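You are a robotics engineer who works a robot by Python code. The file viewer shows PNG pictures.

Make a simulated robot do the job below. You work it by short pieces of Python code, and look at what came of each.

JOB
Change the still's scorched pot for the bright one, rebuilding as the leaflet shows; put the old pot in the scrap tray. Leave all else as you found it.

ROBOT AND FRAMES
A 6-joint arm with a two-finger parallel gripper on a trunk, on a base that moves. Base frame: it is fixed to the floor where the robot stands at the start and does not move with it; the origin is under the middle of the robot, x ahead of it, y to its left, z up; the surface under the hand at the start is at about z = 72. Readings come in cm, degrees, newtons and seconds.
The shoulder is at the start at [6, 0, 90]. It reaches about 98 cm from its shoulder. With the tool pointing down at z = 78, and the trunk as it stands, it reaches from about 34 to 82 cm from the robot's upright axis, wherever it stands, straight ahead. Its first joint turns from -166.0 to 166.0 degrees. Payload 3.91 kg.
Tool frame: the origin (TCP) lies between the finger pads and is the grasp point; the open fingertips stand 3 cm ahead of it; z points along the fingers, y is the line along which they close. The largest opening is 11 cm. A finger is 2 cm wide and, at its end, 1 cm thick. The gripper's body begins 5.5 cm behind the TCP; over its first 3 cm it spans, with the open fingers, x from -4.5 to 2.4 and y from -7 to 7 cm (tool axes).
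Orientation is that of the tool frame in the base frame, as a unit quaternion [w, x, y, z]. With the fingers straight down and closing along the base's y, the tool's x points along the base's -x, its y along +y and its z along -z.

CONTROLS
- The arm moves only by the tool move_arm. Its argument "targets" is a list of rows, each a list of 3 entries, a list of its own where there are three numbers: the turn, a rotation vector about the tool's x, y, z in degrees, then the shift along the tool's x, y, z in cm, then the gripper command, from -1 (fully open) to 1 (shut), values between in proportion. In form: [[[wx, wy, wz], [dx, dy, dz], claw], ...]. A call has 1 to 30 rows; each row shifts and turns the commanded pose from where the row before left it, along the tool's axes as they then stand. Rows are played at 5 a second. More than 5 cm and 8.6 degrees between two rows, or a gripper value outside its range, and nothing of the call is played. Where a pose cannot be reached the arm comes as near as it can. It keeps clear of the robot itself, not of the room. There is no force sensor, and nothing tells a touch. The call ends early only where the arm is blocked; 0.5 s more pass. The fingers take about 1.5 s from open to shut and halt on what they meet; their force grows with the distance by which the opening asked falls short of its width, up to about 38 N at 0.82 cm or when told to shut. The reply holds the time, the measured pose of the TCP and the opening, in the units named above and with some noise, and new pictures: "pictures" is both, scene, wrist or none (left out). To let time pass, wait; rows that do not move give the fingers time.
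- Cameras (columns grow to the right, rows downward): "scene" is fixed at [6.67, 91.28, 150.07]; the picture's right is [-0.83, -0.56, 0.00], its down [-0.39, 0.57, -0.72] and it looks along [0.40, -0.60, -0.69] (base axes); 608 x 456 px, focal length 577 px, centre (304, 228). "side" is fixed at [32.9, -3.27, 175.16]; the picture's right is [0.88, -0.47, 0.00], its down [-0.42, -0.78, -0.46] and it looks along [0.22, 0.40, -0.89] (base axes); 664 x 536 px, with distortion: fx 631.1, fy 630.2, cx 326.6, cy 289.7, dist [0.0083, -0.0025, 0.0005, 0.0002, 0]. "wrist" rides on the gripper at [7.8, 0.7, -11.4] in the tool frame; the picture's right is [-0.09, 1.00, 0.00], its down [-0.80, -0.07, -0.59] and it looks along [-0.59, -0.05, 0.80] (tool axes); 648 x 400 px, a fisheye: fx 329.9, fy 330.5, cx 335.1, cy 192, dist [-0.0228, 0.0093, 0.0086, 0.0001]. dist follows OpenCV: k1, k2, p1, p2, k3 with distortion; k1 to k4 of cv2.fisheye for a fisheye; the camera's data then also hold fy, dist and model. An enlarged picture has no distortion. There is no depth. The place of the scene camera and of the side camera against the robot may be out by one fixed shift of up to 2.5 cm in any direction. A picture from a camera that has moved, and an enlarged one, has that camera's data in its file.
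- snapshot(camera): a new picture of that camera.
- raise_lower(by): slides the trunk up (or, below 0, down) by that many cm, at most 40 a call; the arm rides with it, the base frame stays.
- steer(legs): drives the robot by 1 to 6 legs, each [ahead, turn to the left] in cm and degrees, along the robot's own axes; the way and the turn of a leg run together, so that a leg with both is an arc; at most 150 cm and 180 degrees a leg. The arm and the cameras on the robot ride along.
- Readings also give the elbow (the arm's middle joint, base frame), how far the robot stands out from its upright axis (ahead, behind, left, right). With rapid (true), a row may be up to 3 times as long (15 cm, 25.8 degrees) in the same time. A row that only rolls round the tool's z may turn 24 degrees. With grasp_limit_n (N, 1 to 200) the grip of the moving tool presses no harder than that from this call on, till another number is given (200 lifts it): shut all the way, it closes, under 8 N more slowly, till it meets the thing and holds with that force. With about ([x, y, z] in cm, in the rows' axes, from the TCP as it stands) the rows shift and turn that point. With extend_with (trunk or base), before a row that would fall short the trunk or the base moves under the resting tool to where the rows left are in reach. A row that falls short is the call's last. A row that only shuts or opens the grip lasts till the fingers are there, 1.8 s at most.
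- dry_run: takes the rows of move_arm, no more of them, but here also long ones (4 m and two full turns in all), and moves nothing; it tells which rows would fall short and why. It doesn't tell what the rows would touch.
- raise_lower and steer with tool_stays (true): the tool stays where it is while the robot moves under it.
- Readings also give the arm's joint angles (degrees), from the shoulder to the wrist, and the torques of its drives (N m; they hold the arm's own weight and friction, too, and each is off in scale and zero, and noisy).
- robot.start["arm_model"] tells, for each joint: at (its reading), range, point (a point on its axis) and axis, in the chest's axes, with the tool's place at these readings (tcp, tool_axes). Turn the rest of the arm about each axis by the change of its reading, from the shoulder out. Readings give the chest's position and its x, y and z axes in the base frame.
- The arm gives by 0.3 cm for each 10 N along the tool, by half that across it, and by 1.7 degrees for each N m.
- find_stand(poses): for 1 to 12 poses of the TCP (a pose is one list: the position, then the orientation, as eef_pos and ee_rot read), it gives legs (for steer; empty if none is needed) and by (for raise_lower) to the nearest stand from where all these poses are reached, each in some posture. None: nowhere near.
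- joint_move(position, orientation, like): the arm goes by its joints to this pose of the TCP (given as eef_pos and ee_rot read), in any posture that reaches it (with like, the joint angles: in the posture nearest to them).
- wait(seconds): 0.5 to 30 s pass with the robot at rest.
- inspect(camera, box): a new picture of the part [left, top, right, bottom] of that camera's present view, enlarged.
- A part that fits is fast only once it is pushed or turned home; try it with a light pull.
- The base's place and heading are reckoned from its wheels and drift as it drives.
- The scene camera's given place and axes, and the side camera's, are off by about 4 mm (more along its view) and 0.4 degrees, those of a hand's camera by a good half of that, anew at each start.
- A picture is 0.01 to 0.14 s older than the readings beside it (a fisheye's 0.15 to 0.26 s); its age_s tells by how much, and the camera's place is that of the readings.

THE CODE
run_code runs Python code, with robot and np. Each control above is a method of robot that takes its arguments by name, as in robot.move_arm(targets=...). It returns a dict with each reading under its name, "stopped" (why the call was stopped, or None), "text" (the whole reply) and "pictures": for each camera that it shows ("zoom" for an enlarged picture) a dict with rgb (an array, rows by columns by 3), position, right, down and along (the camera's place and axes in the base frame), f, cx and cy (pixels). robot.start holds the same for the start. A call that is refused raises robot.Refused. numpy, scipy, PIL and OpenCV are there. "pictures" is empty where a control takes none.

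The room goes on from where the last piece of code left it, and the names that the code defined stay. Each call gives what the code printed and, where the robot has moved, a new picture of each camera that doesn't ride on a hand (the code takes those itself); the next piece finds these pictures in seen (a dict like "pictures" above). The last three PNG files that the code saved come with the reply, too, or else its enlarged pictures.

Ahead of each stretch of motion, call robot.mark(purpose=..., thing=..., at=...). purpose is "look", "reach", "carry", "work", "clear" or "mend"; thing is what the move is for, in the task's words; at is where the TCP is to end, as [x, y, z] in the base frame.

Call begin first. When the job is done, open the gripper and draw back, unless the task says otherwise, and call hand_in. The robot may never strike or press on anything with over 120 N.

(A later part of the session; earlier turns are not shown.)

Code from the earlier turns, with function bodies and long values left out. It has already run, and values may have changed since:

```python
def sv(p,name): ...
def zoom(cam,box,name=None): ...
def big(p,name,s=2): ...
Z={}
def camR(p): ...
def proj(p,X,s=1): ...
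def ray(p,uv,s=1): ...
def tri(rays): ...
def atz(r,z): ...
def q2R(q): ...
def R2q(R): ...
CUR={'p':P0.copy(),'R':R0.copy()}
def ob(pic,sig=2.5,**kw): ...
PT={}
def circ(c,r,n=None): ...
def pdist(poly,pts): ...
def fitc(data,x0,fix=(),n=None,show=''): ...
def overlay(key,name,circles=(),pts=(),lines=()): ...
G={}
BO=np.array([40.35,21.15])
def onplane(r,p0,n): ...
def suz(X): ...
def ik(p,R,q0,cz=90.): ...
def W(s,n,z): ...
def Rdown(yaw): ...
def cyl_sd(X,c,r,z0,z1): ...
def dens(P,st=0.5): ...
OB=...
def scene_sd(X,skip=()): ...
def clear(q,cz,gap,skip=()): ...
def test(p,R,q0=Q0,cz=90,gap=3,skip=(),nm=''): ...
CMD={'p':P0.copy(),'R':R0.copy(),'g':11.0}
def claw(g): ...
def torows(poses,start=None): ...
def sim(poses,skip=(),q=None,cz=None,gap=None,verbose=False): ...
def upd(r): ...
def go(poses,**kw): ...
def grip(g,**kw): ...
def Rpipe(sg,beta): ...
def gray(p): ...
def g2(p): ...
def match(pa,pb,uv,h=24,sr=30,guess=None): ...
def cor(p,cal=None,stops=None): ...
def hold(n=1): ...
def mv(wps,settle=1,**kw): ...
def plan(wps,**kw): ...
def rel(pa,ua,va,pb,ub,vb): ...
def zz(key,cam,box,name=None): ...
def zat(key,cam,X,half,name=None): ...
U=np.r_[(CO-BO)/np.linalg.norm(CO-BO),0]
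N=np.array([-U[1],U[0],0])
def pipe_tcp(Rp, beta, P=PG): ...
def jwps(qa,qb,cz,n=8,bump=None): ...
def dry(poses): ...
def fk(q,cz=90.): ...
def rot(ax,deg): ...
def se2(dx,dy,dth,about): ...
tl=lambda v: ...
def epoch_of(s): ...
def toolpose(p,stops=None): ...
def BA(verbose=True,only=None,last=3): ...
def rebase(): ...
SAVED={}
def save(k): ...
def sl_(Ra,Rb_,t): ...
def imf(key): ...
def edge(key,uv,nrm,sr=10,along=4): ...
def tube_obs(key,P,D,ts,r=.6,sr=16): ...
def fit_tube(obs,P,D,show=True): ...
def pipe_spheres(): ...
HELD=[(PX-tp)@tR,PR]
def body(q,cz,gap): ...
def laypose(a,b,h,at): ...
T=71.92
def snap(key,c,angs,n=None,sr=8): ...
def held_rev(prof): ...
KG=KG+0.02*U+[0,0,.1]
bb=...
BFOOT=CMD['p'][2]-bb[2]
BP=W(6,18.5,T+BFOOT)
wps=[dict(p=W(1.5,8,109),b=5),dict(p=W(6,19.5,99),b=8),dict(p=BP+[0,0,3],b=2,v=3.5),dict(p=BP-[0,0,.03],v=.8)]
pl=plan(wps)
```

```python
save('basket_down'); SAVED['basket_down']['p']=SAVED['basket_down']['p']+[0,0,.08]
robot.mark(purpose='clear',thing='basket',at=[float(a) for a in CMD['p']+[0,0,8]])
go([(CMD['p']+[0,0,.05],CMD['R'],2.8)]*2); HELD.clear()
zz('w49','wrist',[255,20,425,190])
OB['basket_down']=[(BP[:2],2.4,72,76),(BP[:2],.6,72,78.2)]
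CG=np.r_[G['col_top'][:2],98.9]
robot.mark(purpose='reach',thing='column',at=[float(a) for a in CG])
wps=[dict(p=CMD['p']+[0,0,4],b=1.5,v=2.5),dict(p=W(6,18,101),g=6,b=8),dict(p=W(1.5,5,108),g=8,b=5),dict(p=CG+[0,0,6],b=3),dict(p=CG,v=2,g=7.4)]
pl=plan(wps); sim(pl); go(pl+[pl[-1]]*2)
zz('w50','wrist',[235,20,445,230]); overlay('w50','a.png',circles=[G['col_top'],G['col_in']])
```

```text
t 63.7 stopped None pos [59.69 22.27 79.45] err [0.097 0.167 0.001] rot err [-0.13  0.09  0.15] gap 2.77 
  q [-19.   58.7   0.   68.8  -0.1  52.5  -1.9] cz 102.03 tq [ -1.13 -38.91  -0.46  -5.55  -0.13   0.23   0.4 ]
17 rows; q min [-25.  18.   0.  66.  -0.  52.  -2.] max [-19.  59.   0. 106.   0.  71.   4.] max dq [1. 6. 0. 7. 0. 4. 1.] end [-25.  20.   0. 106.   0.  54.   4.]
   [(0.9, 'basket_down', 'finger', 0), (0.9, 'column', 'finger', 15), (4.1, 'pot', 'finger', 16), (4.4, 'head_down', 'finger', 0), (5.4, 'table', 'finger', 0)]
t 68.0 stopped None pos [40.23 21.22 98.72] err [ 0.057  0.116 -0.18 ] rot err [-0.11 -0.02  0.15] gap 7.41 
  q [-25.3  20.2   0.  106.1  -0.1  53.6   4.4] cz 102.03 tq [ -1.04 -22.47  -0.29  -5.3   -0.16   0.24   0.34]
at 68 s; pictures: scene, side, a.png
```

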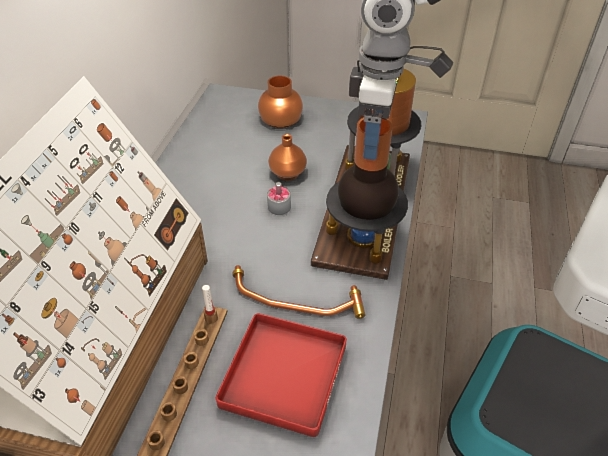

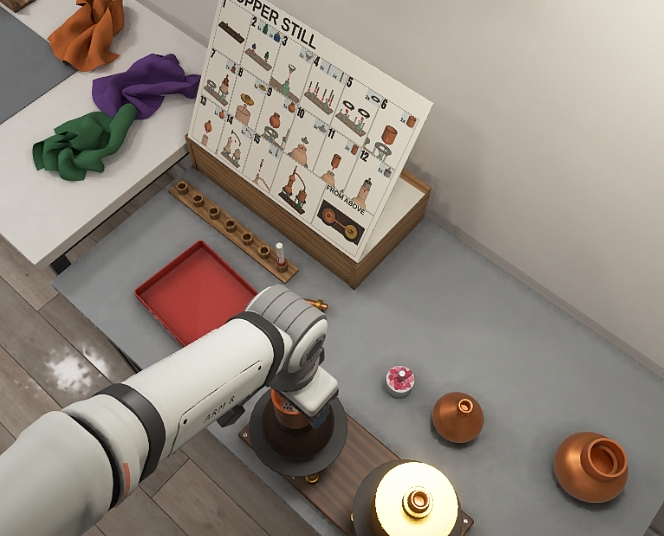

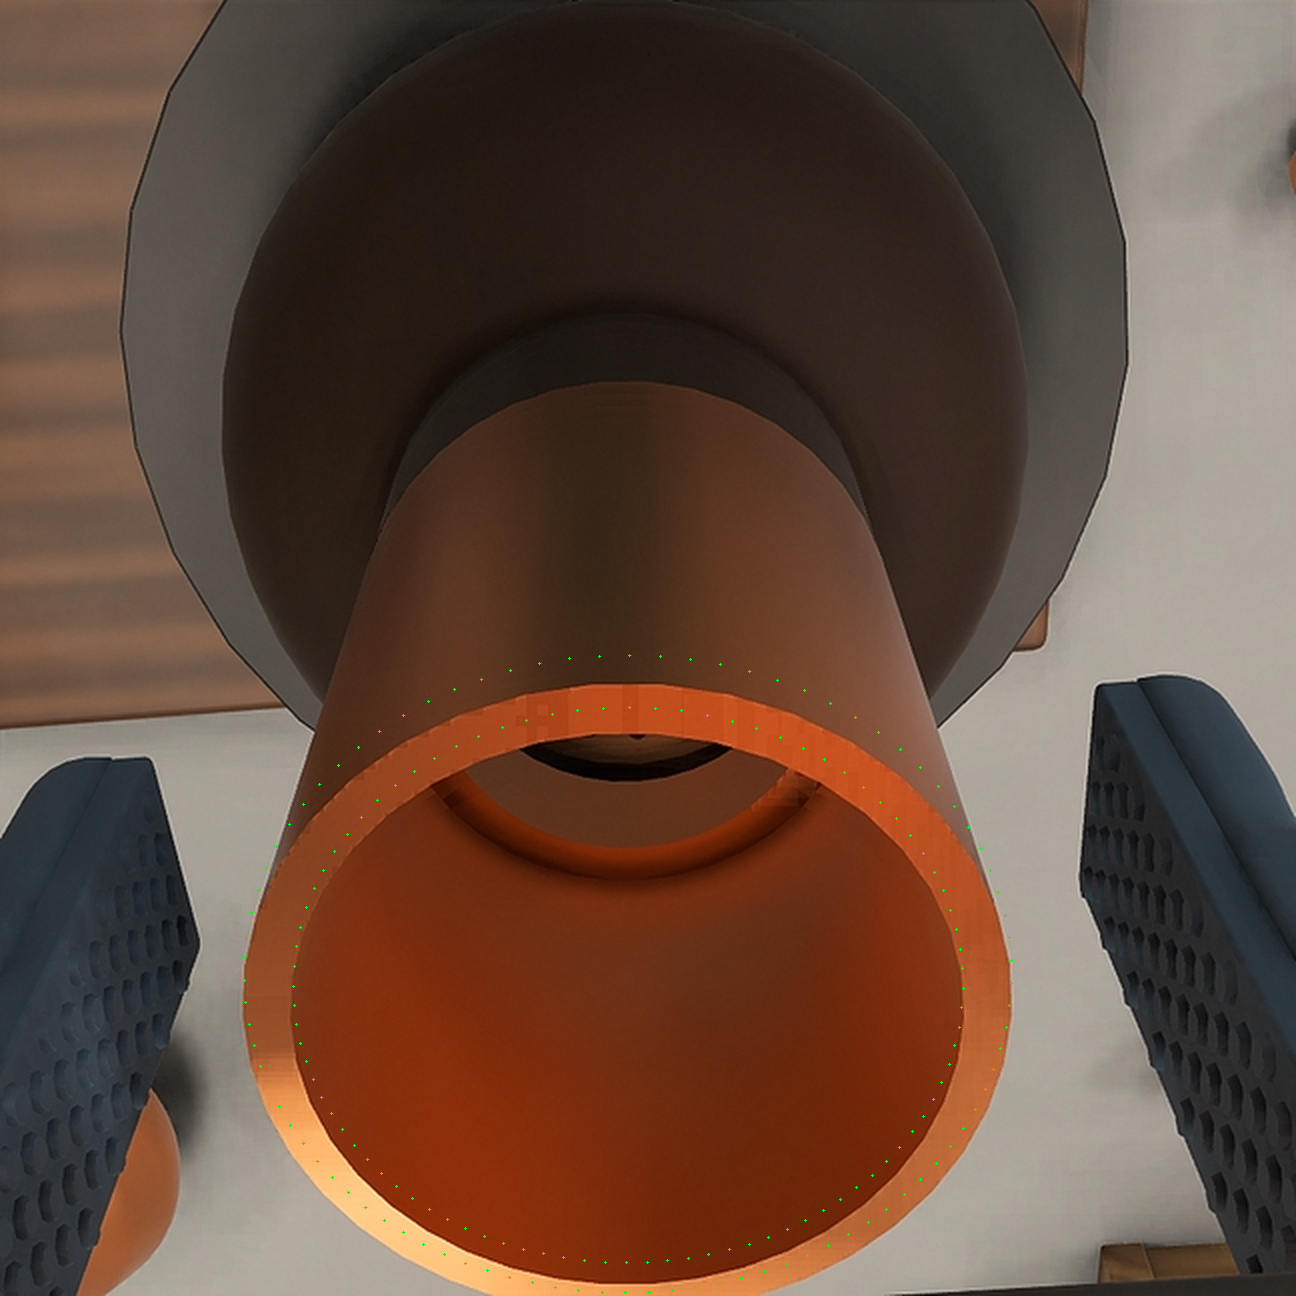

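```python
def intool(key,X):
    tp,tR=toolpose(Z[key]); return tR.T@(np.array(X[:3])-tp)
c0=G['col_top']+np.r_[0.19*N,0]
pts=snap('w50',c0,list(range(-160+21+180,161+21+180,20))[:],sr=14)
pts=[p for p in pts if p[1]<1270]
c=fitc({'w50':pts},c0,fix='r',show='rim'); print(intool('w50',c))
cb=fitc({'w50':snap('w50',np.r_[BO+.15*N[:2],91.8,2.85],range(141,262,15),sr=14)},np.r_[BO,91.8,2.85],fix='rz',show='bottom'); print(intool('w50',cb))
zat('sc50','scene',CG,55); overlay('sc50','a.png',circles=[G['col_top']],pts=[tl(PT[f]) for f in ['T_a','T_b','T_c','T_d']]+[tl([1,4.7,3]),tl([-1,4.7,3])])
```

```text
rim [40.291 21.14  99.059  2.85 ] rms px 3.1
[-0.123 -0.008 -0.159]
bottom [40.339 21.136 91.8    2.85 ] rms px 0.9
[-0.167 -0.029  7.1  ]
at 68 s; pictures: a.png
```

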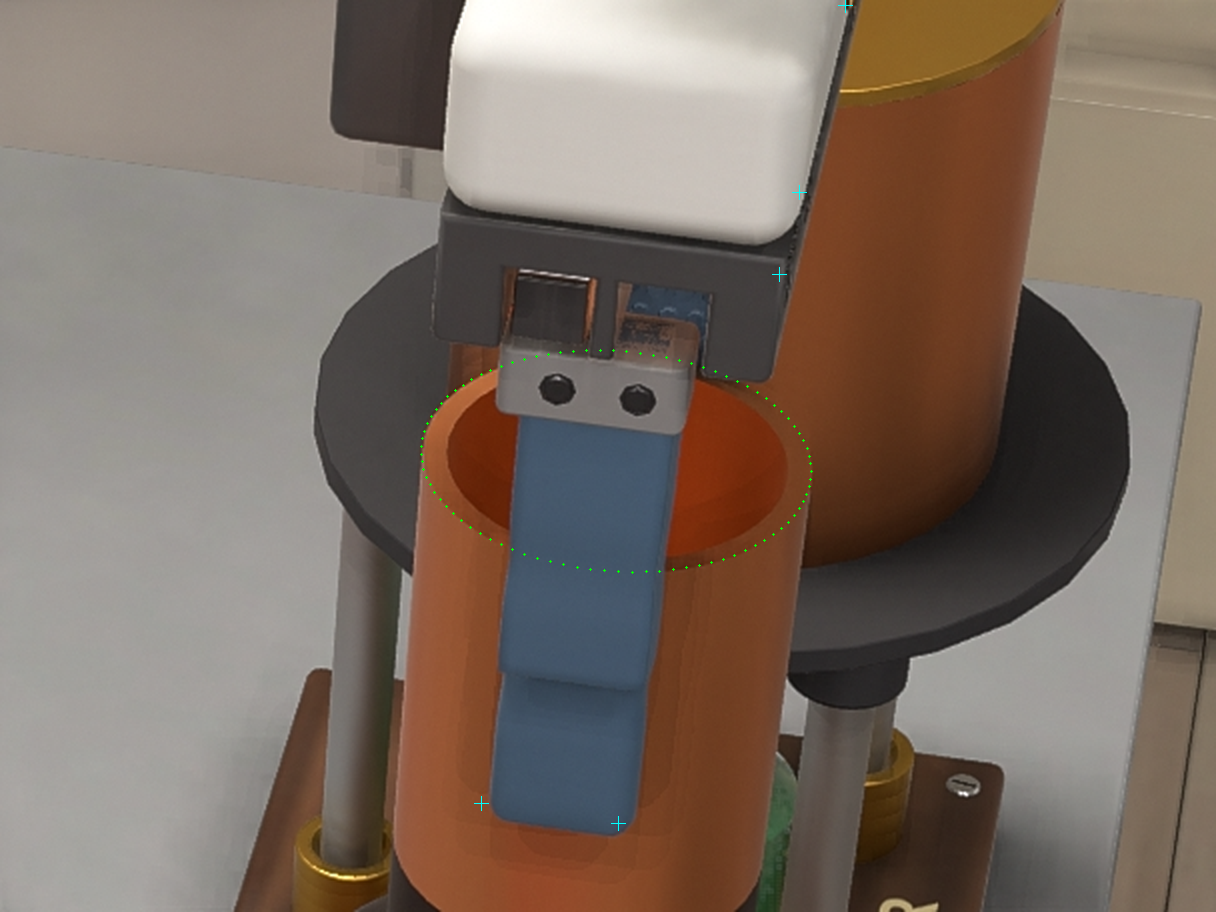

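```python
go([(CMD['p'],CMD['R'],0)]*2,grasp_limit_n=25); save('col_on')
zz('w51','wrist',[235,20,445,230])
robot.mark(purpose='carry',thing='column',at=[float(a) for a in W(-5,17.5,80)])
mv([dict(p=CMD['p']+[0,0,4.5],v=1.0)],settle=2); save('col_up')
zz('w52','wrist',[235,20,445,230],'a.png'); zat('sc52','scene',np.r_[BO,94],45,'b.png'); zat('si52','side',np.r_[BO,94],45,'c.png')
```

```text
t 69.4 stopped None pos [40.23 21.21 98.75] err [ 0.057  0.106 -0.15 ] rot err [-0.13  0.09  0.15] gap 5.67 
  q [-25.3  20.2   0.  106.   -0.1  53.7   4.4] cz 102.03 tq [ -1.26 -23.75  -0.27  -5.83  -0.16   0.22   0.41]
t 70.9 stopped None pos [ 40.13  21.24 103.3 ] err [-0.043  0.136 -0.1  ] rot err [-0.13  0.09  0.15] gap 5.67 
  q [-25.3  17.2   0.  102.7  -0.1  60.    4.3] cz 102.03 tq [ -1.12 -21.84  -0.28  -6.21  -0.13   0.17   0.41]
at 71 s; pictures: scene, side, a.png, b.png, c.png
```

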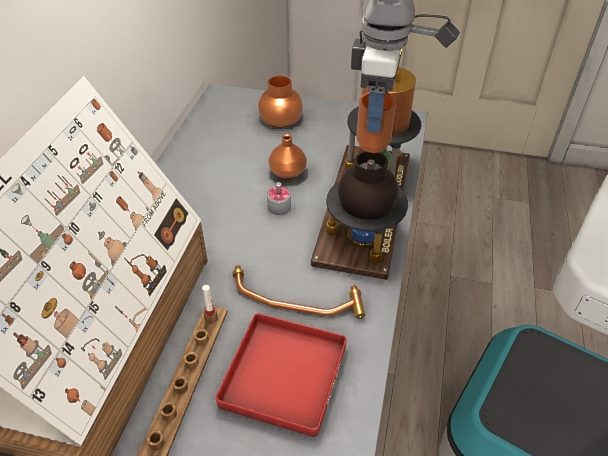

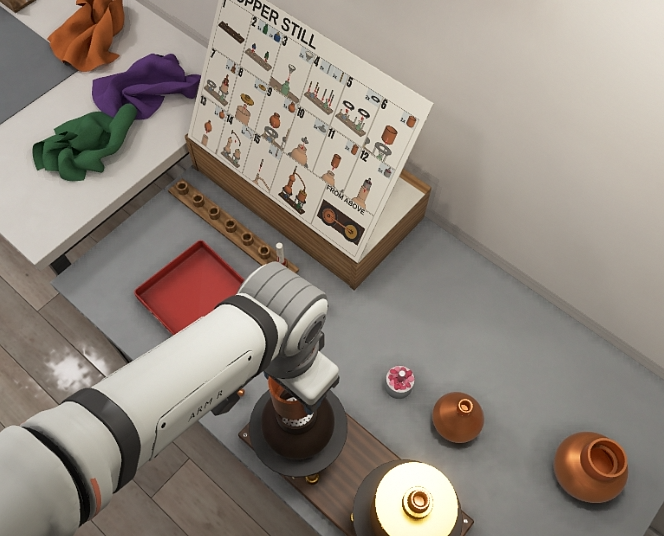

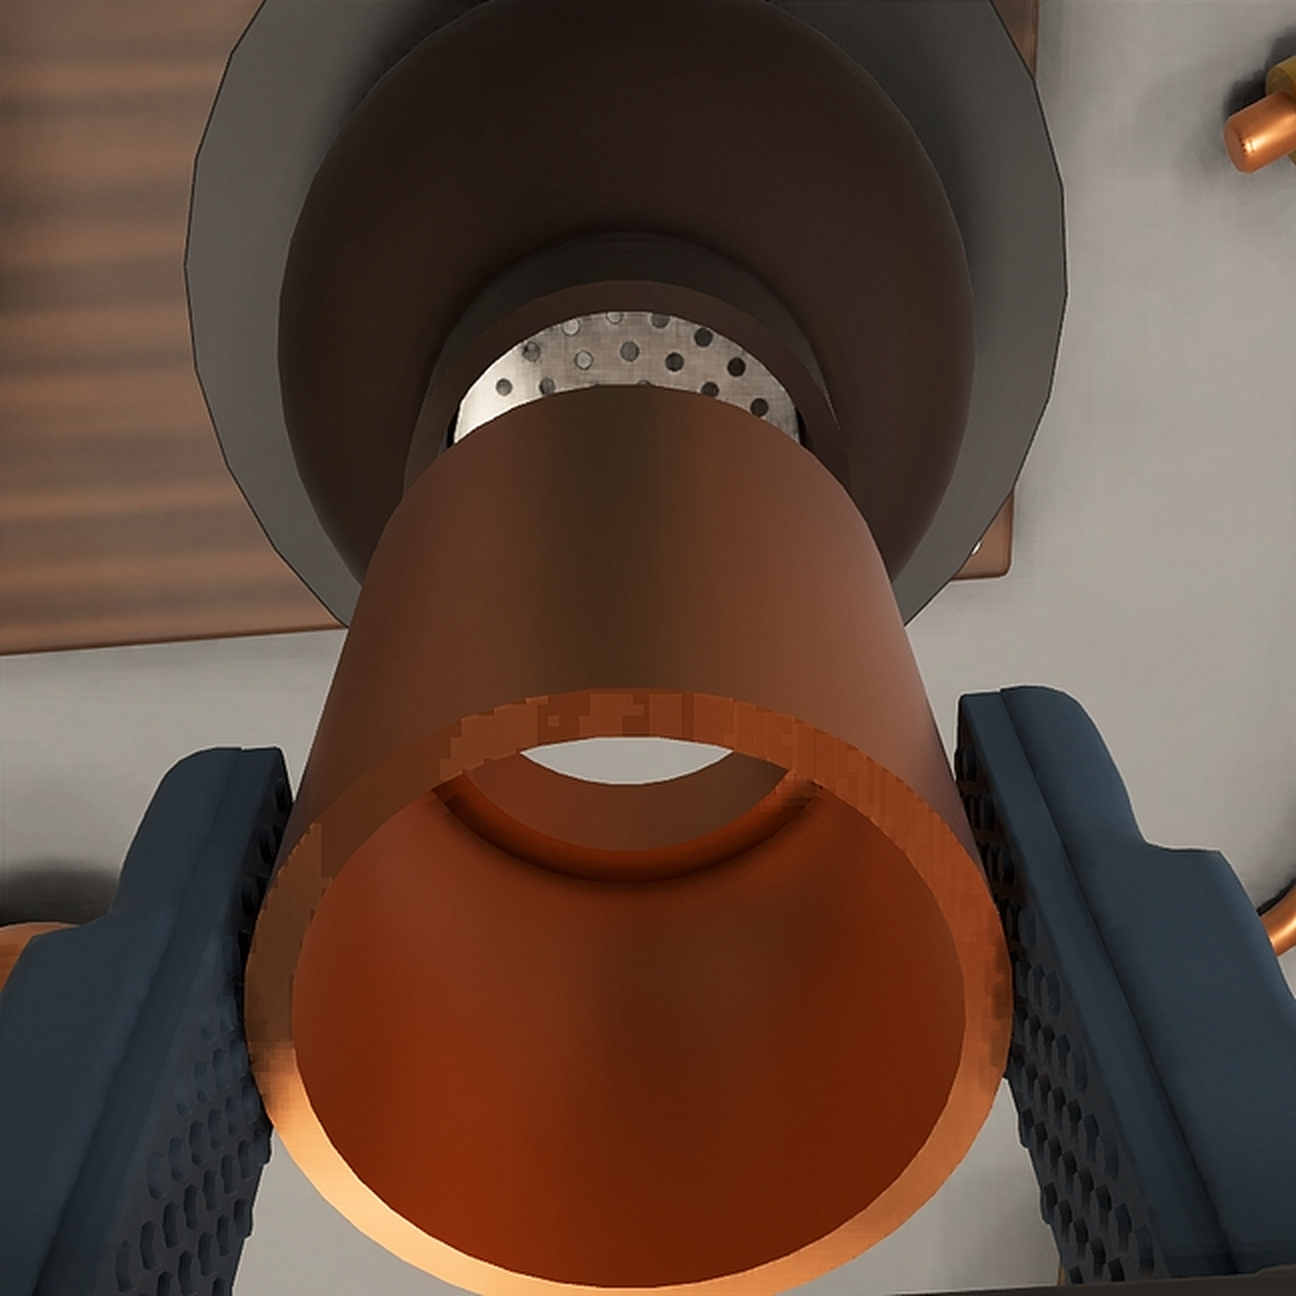

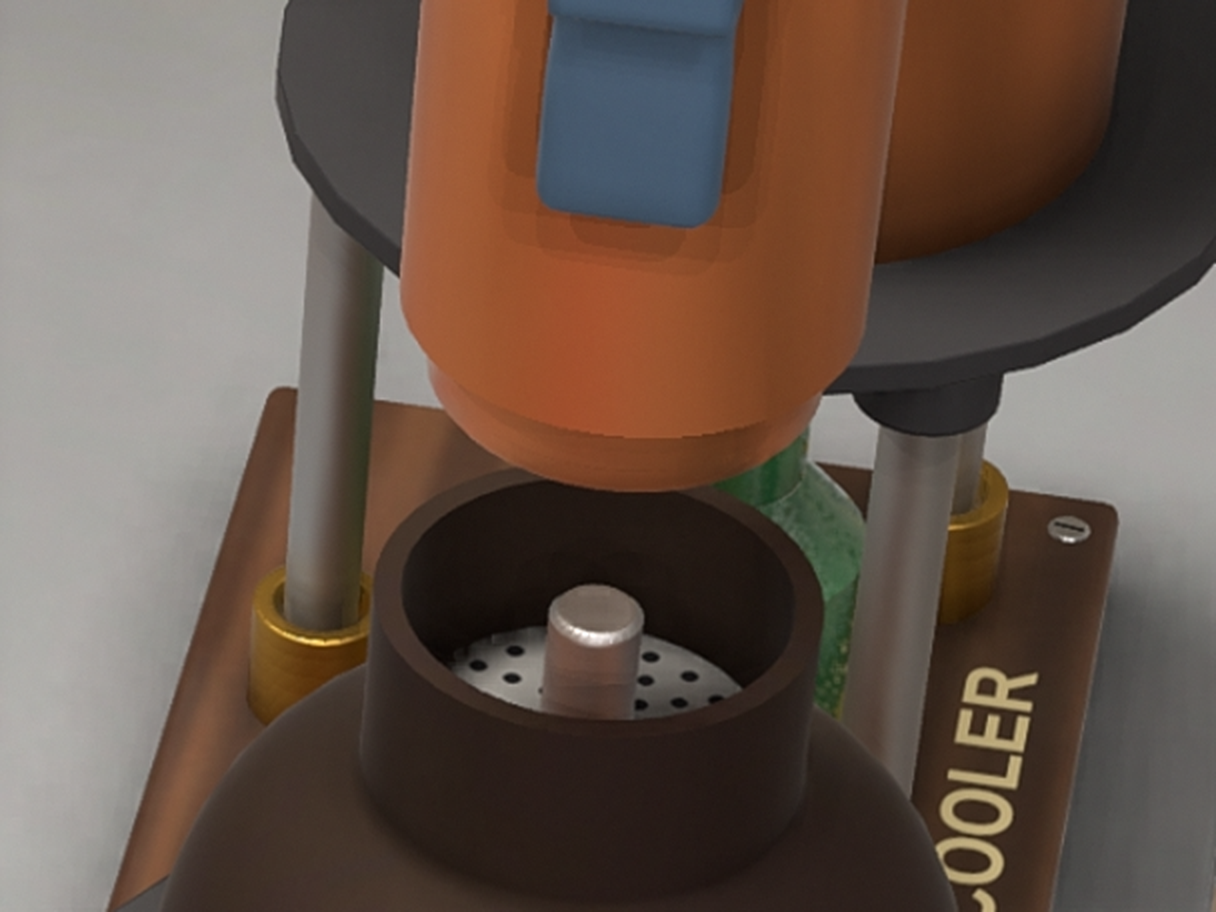

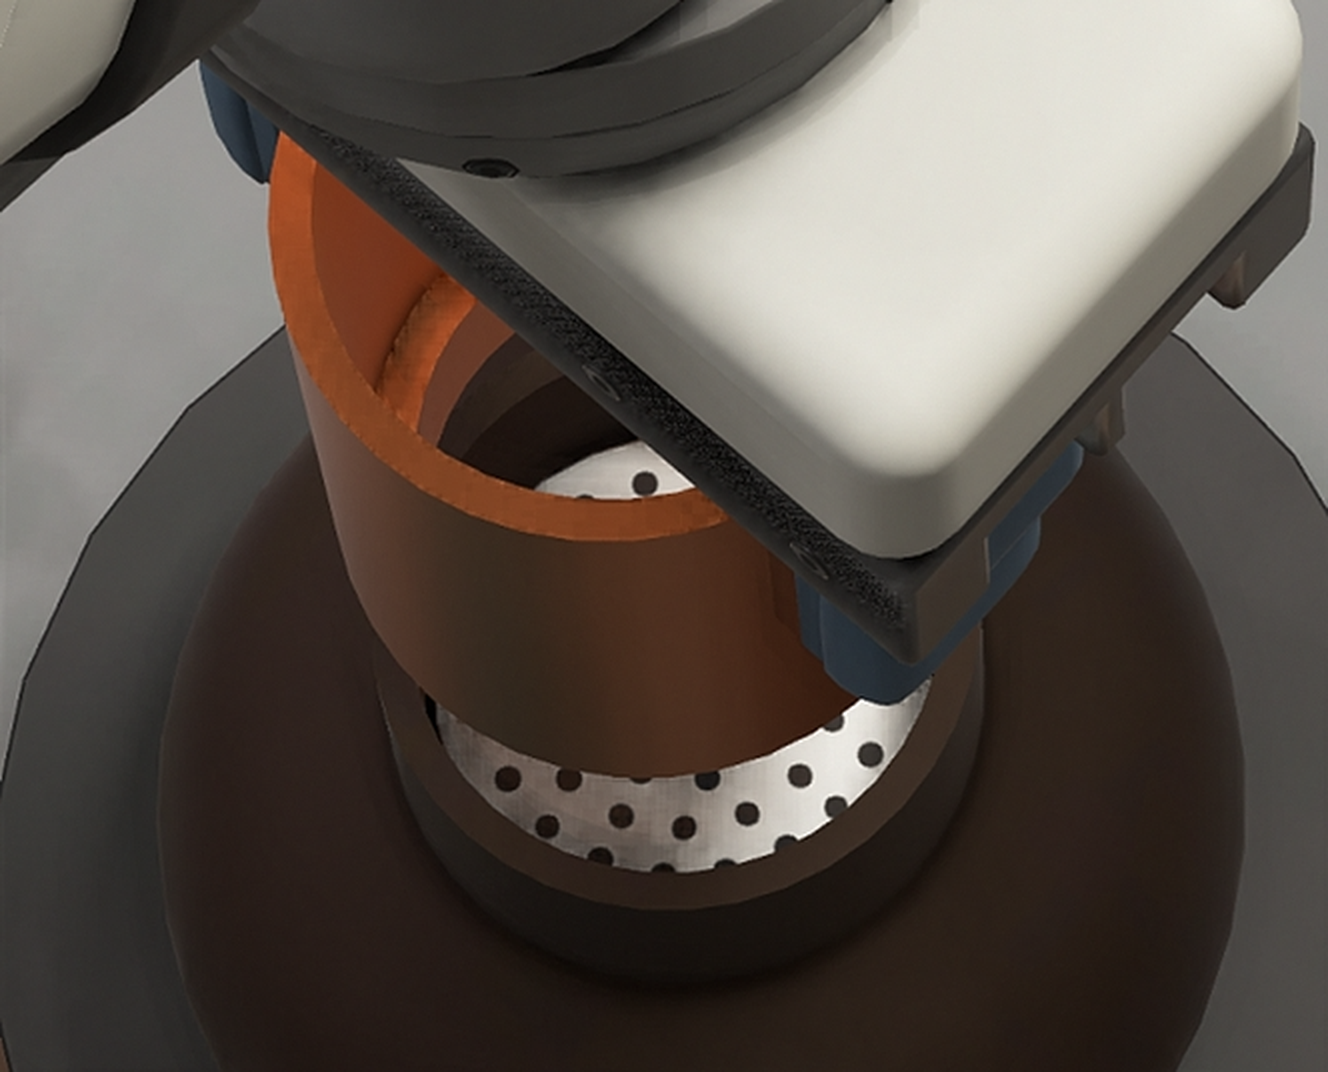

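```python
sh=fitc({'sc52':[(401,295),(420,345),(470,393),(540,424),(640,439),(740,431),(810,400),(858,345)],'si52':[(350,575),(400,660),(480,730),(560,768),(650,778),(750,762),(840,715)]},[40.2,21.1,96.2,2.85],show='col shoulder')
ft=fitc({'sc52':[(430,380),(460,430),(520,468),(580,486),(650,492),(730,479),(790,445),(818,405)]},[sh[0],sh[1],95,2.4],fix='xy',show='col foot')
G['pot_rim']=fitc({'sc52':[(373,590),(390,535),(440,490),(780,525),(815,575),(823,615),(790,685),(700,728),(600,736),(490,716),(400,655)],'si52':[(381,700),(420,795),(510,875),(660,909),(800,880),(920,785),(968,680)]},[40.2,21.1,91.8,2.85],show='pot rim')
G['pot_in']=fitc({'sc52':[(401,590),(420,540),(470,500),(750,525),(785,570),(794,615),(760,672),(690,709),(600,718),(500,699),(425,650)],'si52':[(425,700),(470,785),(550,848),(660,872),(780,845),(880,770),(930,680)]},[40.2,21.1,91.8,2.5],show='pot inner')
G['sknob']=fitc({'sc52':[(548,612),(565,590),(596,583),(630,593),(644,617),(628,640),(595,647),(560,637)]},np.r_[G['pot_rim'][:2],91.6,.6],fix='xy',show='sieve knob')
G['sieve']=fitc({'sc52':[(455,657),(490,636),(540,625),(650,633),(700,652),(743,684)]},np.r_[G['pot_rim'][:2],89.6,2.35],fix='xy',show='sieve disc')
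CFOOT=CMD['p'][2]-ft[2]; print('foot below TCP cmd',CFOOT,'shoulder',CMD['p'][2]-sh[2])
held_rev([(0,2.85),(3,2.85),(6.5,2.85),(CFOOT-.5,2.45)]); del OB['column']
CP=W(-5,17.5,T+CFOOT)
wps=[dict(p=W(-2,8,104),b=5),dict(p=W(-5,18.5,96),b=8),dict(p=CP+[0,0,3],b=2,v=3.5),dict(p=CP-[0,0,.03],v=.8)]
pl=plan(wps); sim(pl,gap=5.7)
```

```text
col shoulder [40.134 21.054 96.4    2.809] rms px 1.1
col foot [40.134 21.054 95.338  2.409] rms px 0.5
pot rim [40.143 21.087 91.915  2.853] rms px 2.1
pot inner [40.159 21.079 91.913  2.482] rms px 1.9
sieve knob [40.143 21.087 91.617  0.631] rms px 1.6
sieve disc [40.143 21.087 89.714  2.31 ] rms px 3.4
foot below TCP cmd 8.062351704805451 shoulder 6.999643189294602
16 rows; q min [-28.  17.   0.  66.  -0.  52.   4.] max [-25.  58.   0. 103.   0.  67.   7.] max dq [1. 6. 0. 7. 0. 4. 1.] end [-28.  58.   0.  70.   0.  52.   7.]
   [(-0.0, 'table', 'held', 15), (3.4, 'pot', 'held', 0), (5.0, 'basket_down', 'finger', 15), (5.6, 'leaflet', 'body', 15), (7.0, 'ring', 'cam', 15)]
at 71 s; pictures: none, as the robot has not moved
```

```python
CP=W(-5,17.5,T+8.13); wps[2]['p']=CP+[0,0,3]; wps[3]['p']=CP
pl=plan(wps); go(pl+[pl[-1]])
zat('sc53','scene',CP-[0,0,5],45,'a.png'); zat('si53','side',np.r_[BO,91],45,'b.png')
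```

```text
t 74.6 stopped None pos [54.79 31.93 80.  ] err [ 0.054 -0.093 -0.05 ] rot err [-0.13  0.09  0.15] gap 5.67 
  q [-28.3  57.5   0.   70.2  -0.1  52.2   7.3] cz 102.03 tq [ -1.1  -39.41  -0.17  -5.71  -0.16   0.19   0.39]
at 75 s; pictures: scene, side, a.png, b.png
```

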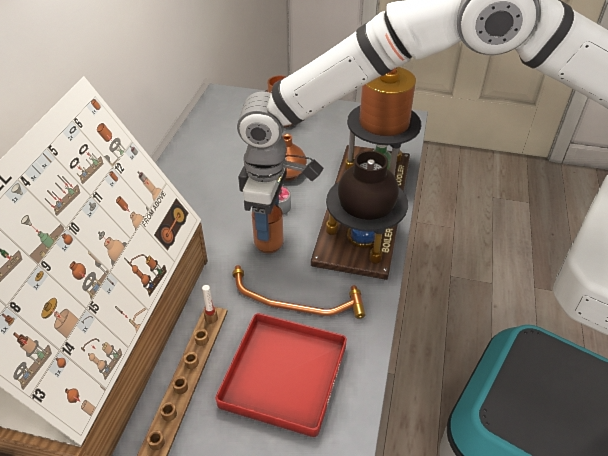

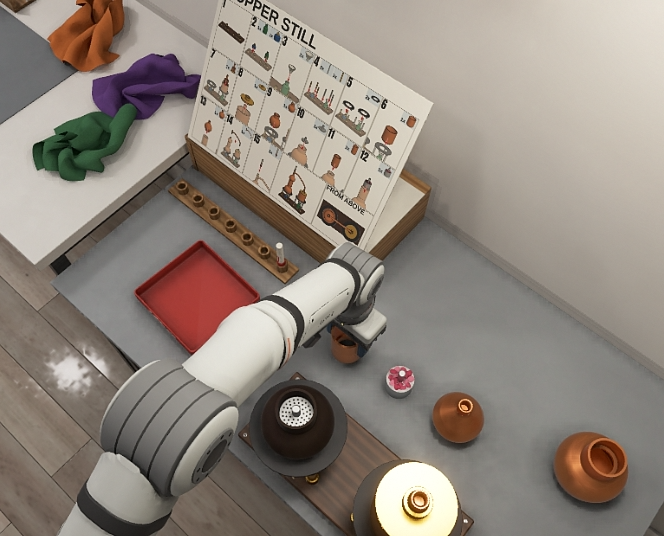

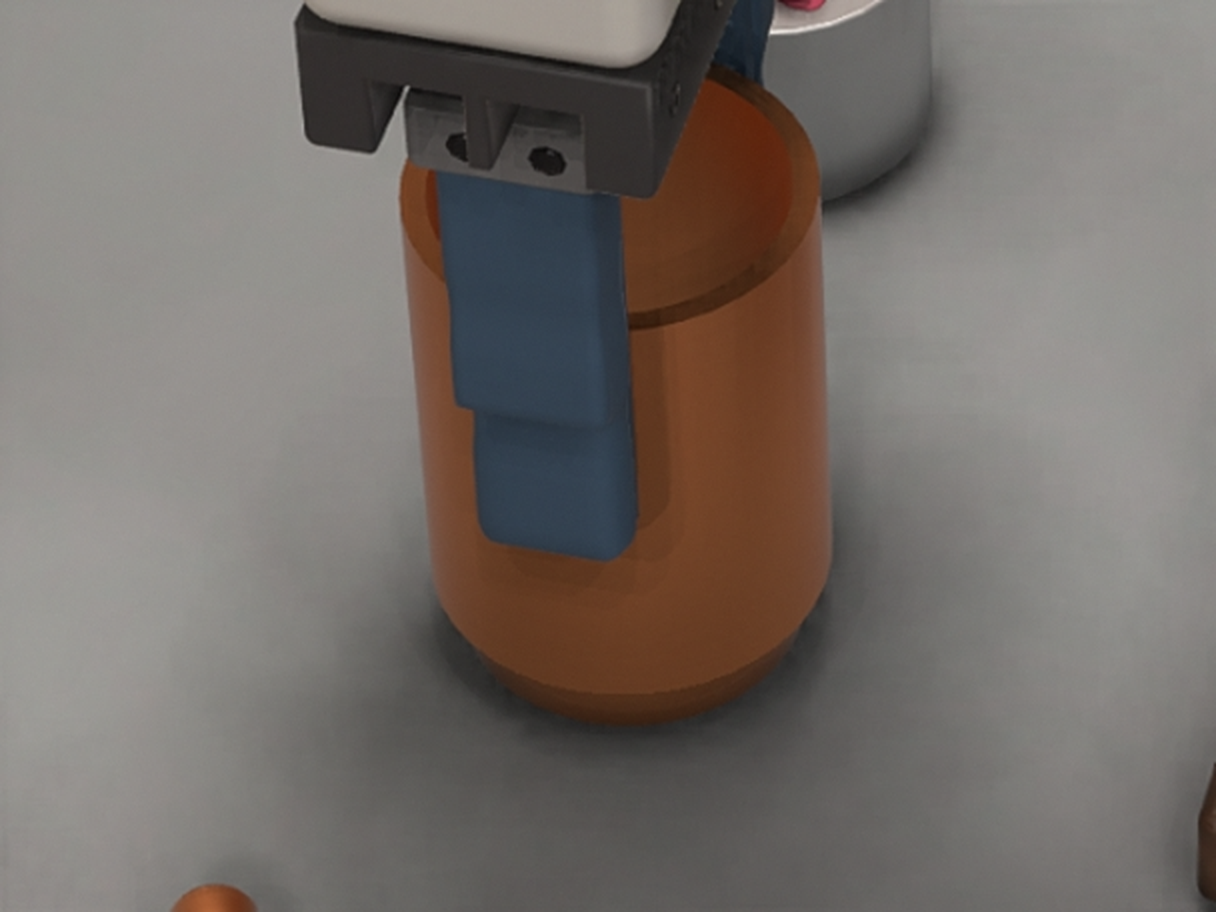

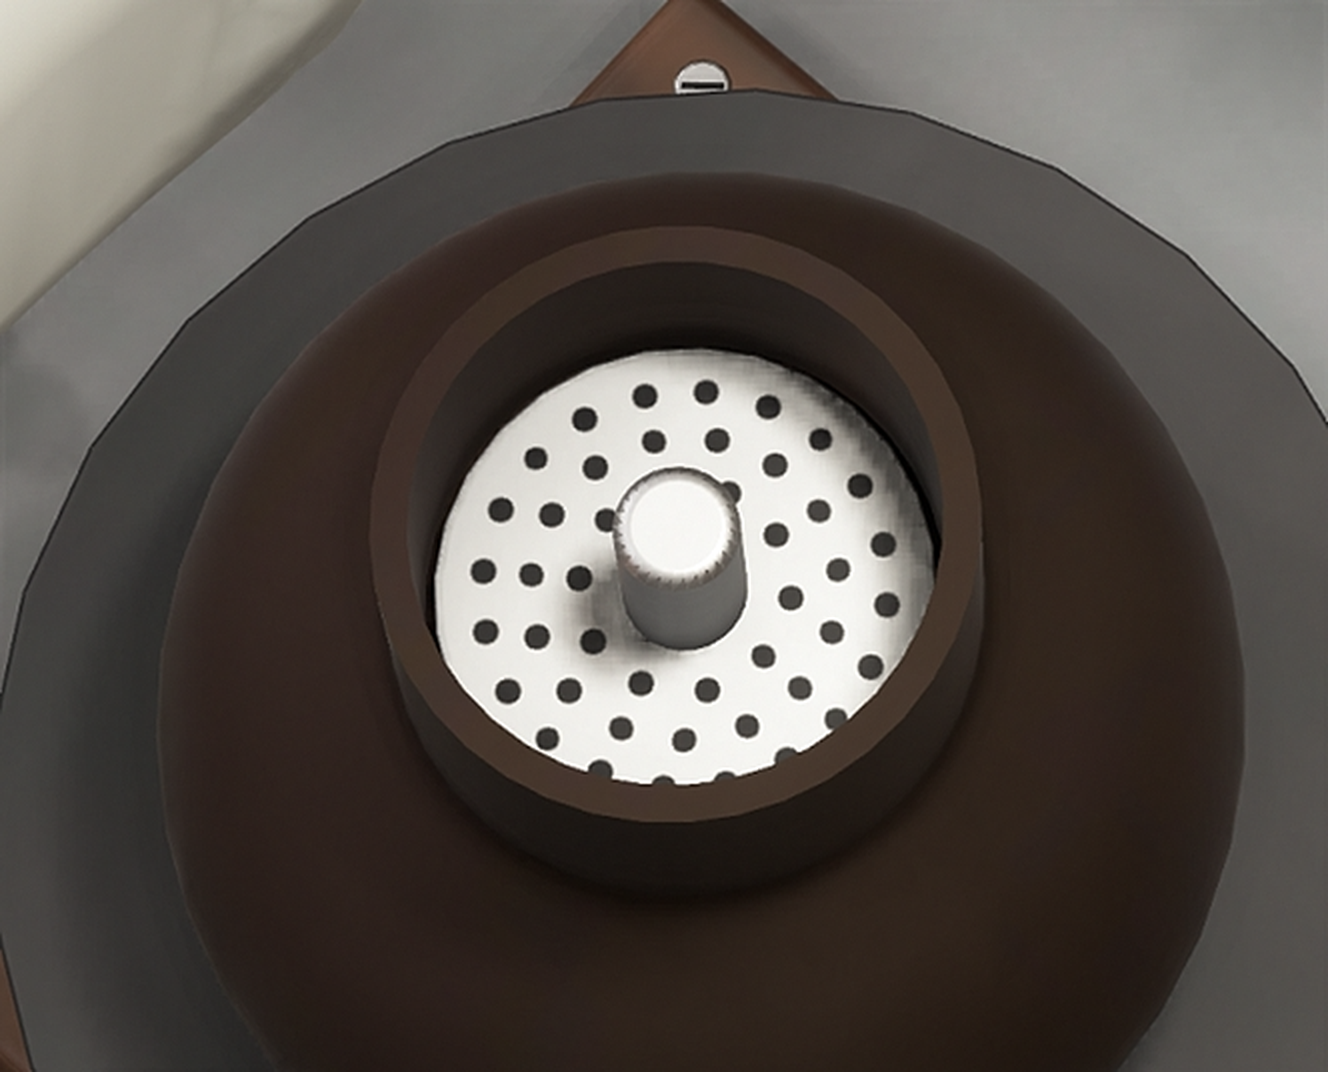

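```python
t0=CUR['tq'][1]
go([(CMD['p']+[0,0,-.16],CMD['R'],0)])
print('torque change',CUR['tq'][1]-t0)
G['pot_rim']=fitc({'sc52':[(373,590),(390,535),(440,490),(780,525),(815,575),(823,615),(790,685),(700,728),(600,736),(490,716),(400,655)],'si53':snap('si53',G['pot_rim'],range(0,360,30))},G['pot_rim'],show='pot rim')
G['sknob']=fitc({'sc52':[(548,612),(565,590),(596,583),(630,593),(644,617),(628,640),(595,647),(560,637)],'si53':[(614,527),(632,484),(678,466),(725,484),(742,527),(724,570),(678,589),(632,571)]},G['sknob'],show='sieve knob')
G['sieve']=fitc({'si53':snap('si53',G['sieve'],range(-20,190,20),sr=12)},G['sieve'],fix='z',show='sieve disc')
G['pneck']=fitc({'sc52':[(361,745),(385,810),(450,862),(520,885),(590,892),(700,880),(780,835)],'si53':[(405,720),(450,805),(540,872),(680,903),(820,875),(930,780)]},np.r_[BO,89.4,2.85],show='pot neck bottom')
```

```text
t 74.9 stopped None pos [54.73 31.98 79.85] err [-0.006 -0.043 -0.04 ] rot err [-0.   -0.    0.15] gap 5.67 
  q [-28.3  57.6   0.   70.2  -0.1  52.2   7.4] cz 102.03 tq [ -1.32 -36.    -0.29  -5.34  -0.02   0.09   0.39]
torque change 3.4099999999999966
pot rim [40.162 21.076 91.904  2.851] rms px 1.9
sieve knob [40.183 21.083 91.607  0.605] rms px 2.1
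sieve disc [40.185 21.068 89.714  2.346] rms px 2.8
pot neck bottom [40.145 21.003 89.37   2.896] rms px 1.9
at 75 s; pictures: scene, side
```

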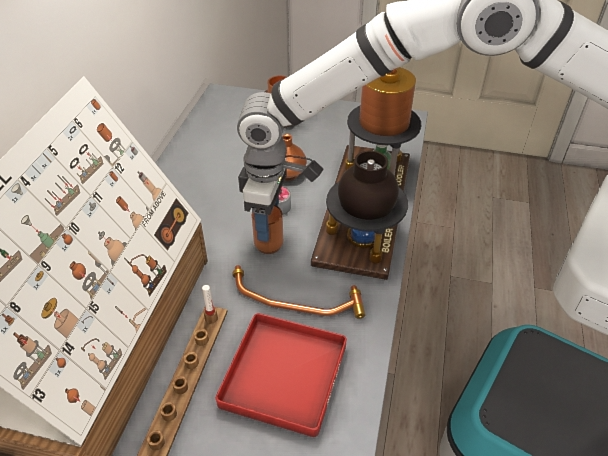

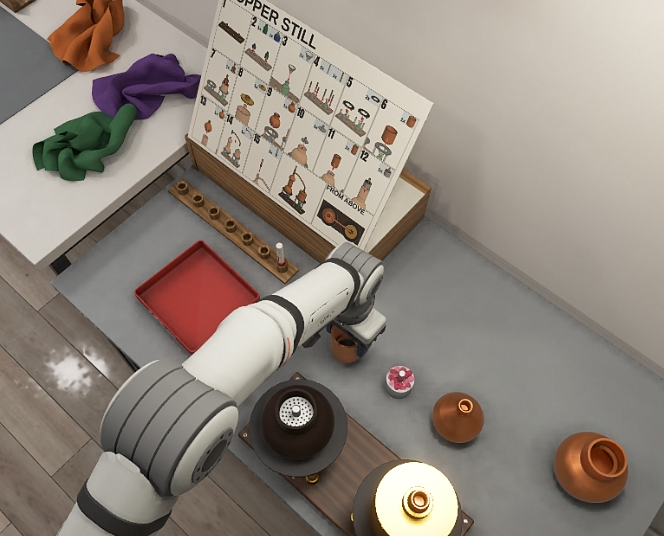

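```python
save('col_down'); SAVED['col_down']['p']=SAVED['col_down']['p']+[0,0,.08]
robot.mark(purpose='clear',thing='column',at=[float(a) for a in CMD['p']+[0,0,8]])
go([(CMD['p']+[0,0,.05],CMD['R'],7.5)]*2); HELD.clear()
zz('w54','wrist',[235,20,445,230])
OB['col_down']=[(CP[:2],2.85,72,80.2)]
PGR=np.r_[G['pot_rim'][:2],92.8]
robot.mark(purpose='reach',thing='scorched pot',at=[float(a) for a in PGR])
wps=[dict(p=CMD['p']+[0,0,5],b=1.5,v=2.5),dict(p=W(-5,17,96),g=8,b=7),dict(p=W(-1,4,101),b=5),dict(p=PGR+[0,0,5.5],b=3,v=3),dict(p=PGR,v=1.4,g=7.4)]
pl=plan(wps); sim(pl); go(pl+[pl[-1]]*2)
zz('w55','wrist',[205,0,465,230]); overlay('w55','a.png',circles=[G['pot_rim']])
```

```text
t 75.9 stopped None pos [54.66 32.04 79.8 ] err [-0.076  0.017 -0.14 ] rot err [-0.13  0.09  0.15] gap 7.46 
  q [-28.3  57.6   0.   70.4  -0.1  51.9   7.4] cz 102.03 tq [ -0.73 -38.13   0.11  -5.67  -0.11   0.25   0.38]
16 rows; q min [-28.  22.   0.  69.  -0.  45.   4.] max [-25.  58.   0. 109.   0.  65.   7.] max dq [1. 6. 0. 8. 0. 3. 1.] end [-25.  25.   0. 109.   0.  45.   4.]
   [(0.8, 'pot', 'finger', 15), (0.9, 'col_down', 'finger', 0), (4.4, 'basket_down', 'finger', 0), (5.9, 'table', 'finger', 0), (6.1, 'leaflet', 'body', 0)]
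t 79.6 stopped None pos [40.27 20.87 92.69] err [ 0.108 -0.206 -0.11 ] rot err [-0.15  0.2   0.15] gap 7.46 
  q [-25.   25.2   0.  109.4  -0.1  45.5   4.1] cz 102.03 tq [ -1.06 -25.29  -0.11  -4.99  -0.17   0.19   0.37]
at 80 s; pictures: scene, side, a.png
```

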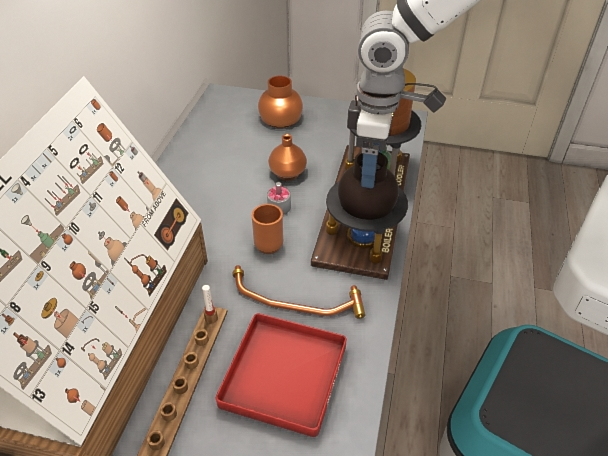

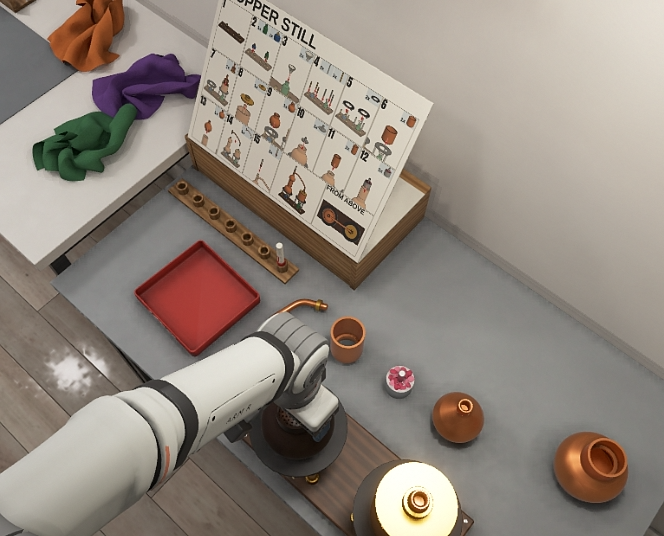

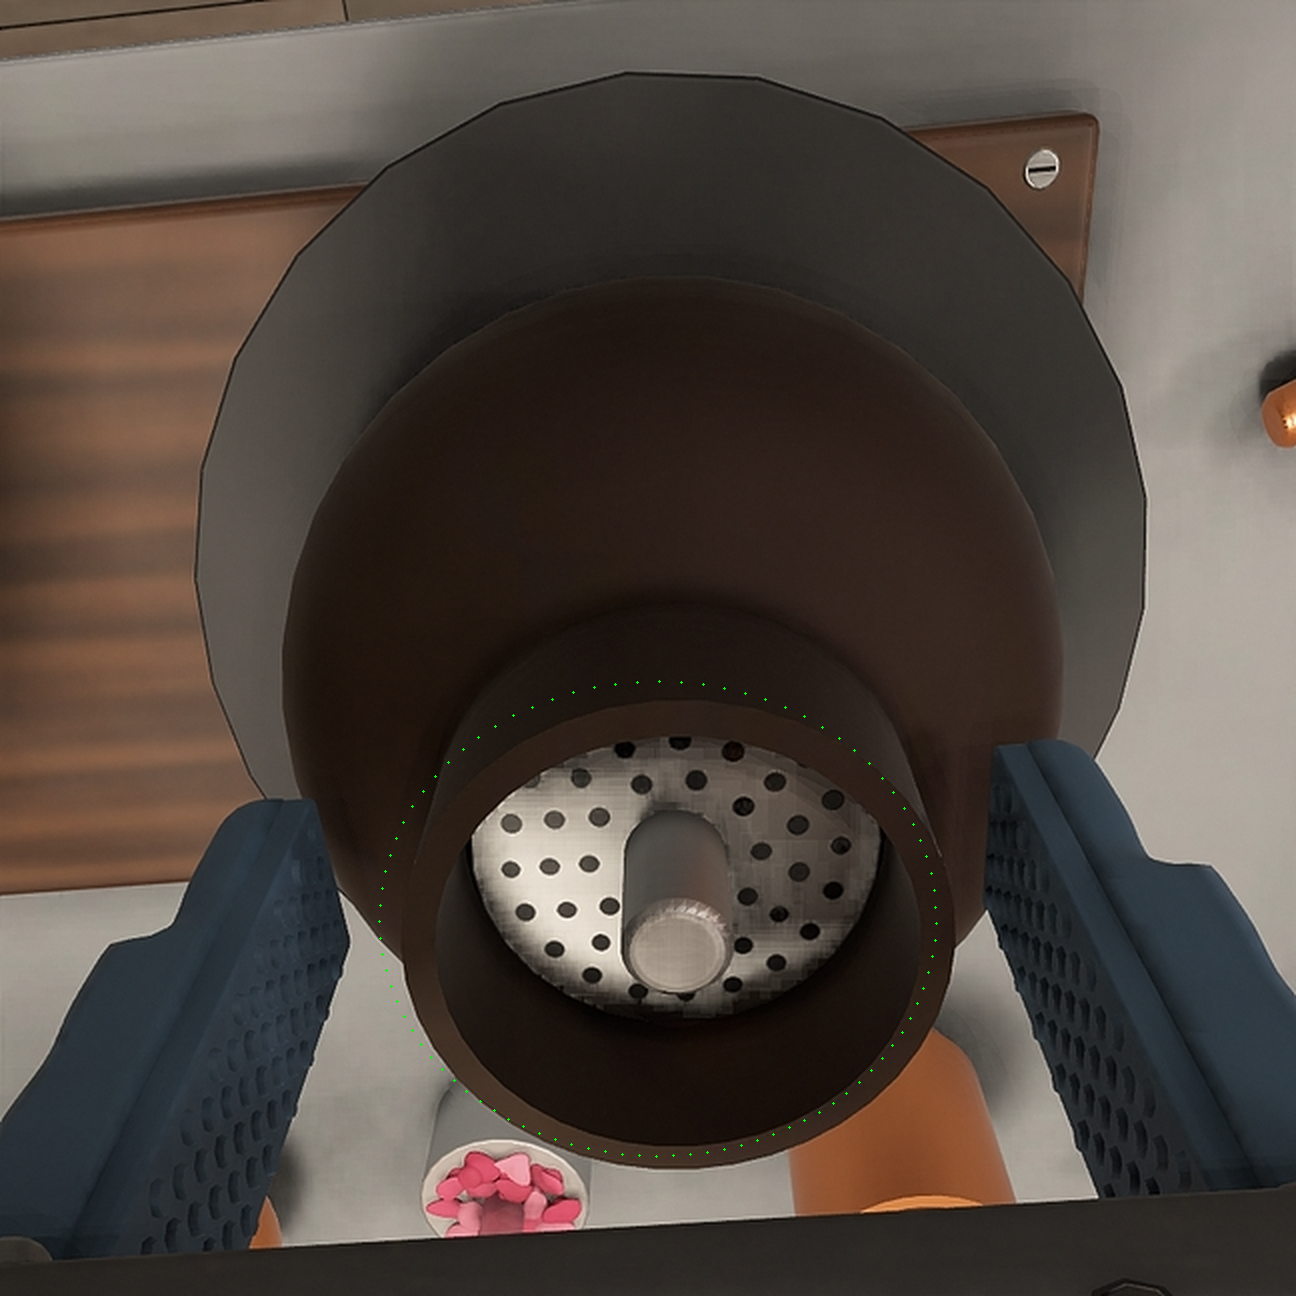

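```python
c0=G['pot_rim']+np.r_[0.16*N-0.2*U,0]
c=fitc({'w55':snap('w55',c0,range(0,360,20),sr=12)},c0,fix='r',show='rim'); d=intool('w55',c); print(d)
p=CMD['p']+CMD['R']@np.array([d[0],d[1],0])
go([(p,CMD['R'],6.8),(p,CMD['R'],0),(p,CMD['R'],0)],grasp_limit_n=35); save('pot_on')
zz('w56','wrist',[205,0,465,230])
robot.mark(purpose='carry',thing='scorched pot',at=[35.9,52.9,84])
mv([dict(p=CMD['p']+[0,0,4.0],v=1.0)],settle=2)
zz('w57','wrist',[205,0,465,230],'a.png'); zat('sc57','scene',np.r_[BO,86],55,'b.png')
```

```text
rim [40.237 21.316 91.979  2.851] rms px 1.5
[-0.156  0.197  0.821]
t 81.1 stopped None pos [40.28 21.31 92.74] err [ 0.043 -0.006 -0.06 ] rot err [-0.15  0.2   0.15] gap 5.67 
  q [-25.3  25.3   0.  109.2  -0.1  45.6   4.4] cz 102.03 tq [ -1.03 -25.95  -0.36  -5.92  -0.12   0.21   0.37]
t 82.6 stopped None pos [40.21 21.23 96.76] err [-0.027 -0.086 -0.04 ] rot err [-0.25  0.07  0.15] gap 5.67 
  q [-25.4  22.    0.  106.9  -0.1  51.2   4.4] cz 102.03 tq [ -1.02 -26.13  -0.18  -5.88  -0.1    0.14   0.43]
at 83 s; pictures: scene, side, a.png, b.png
```

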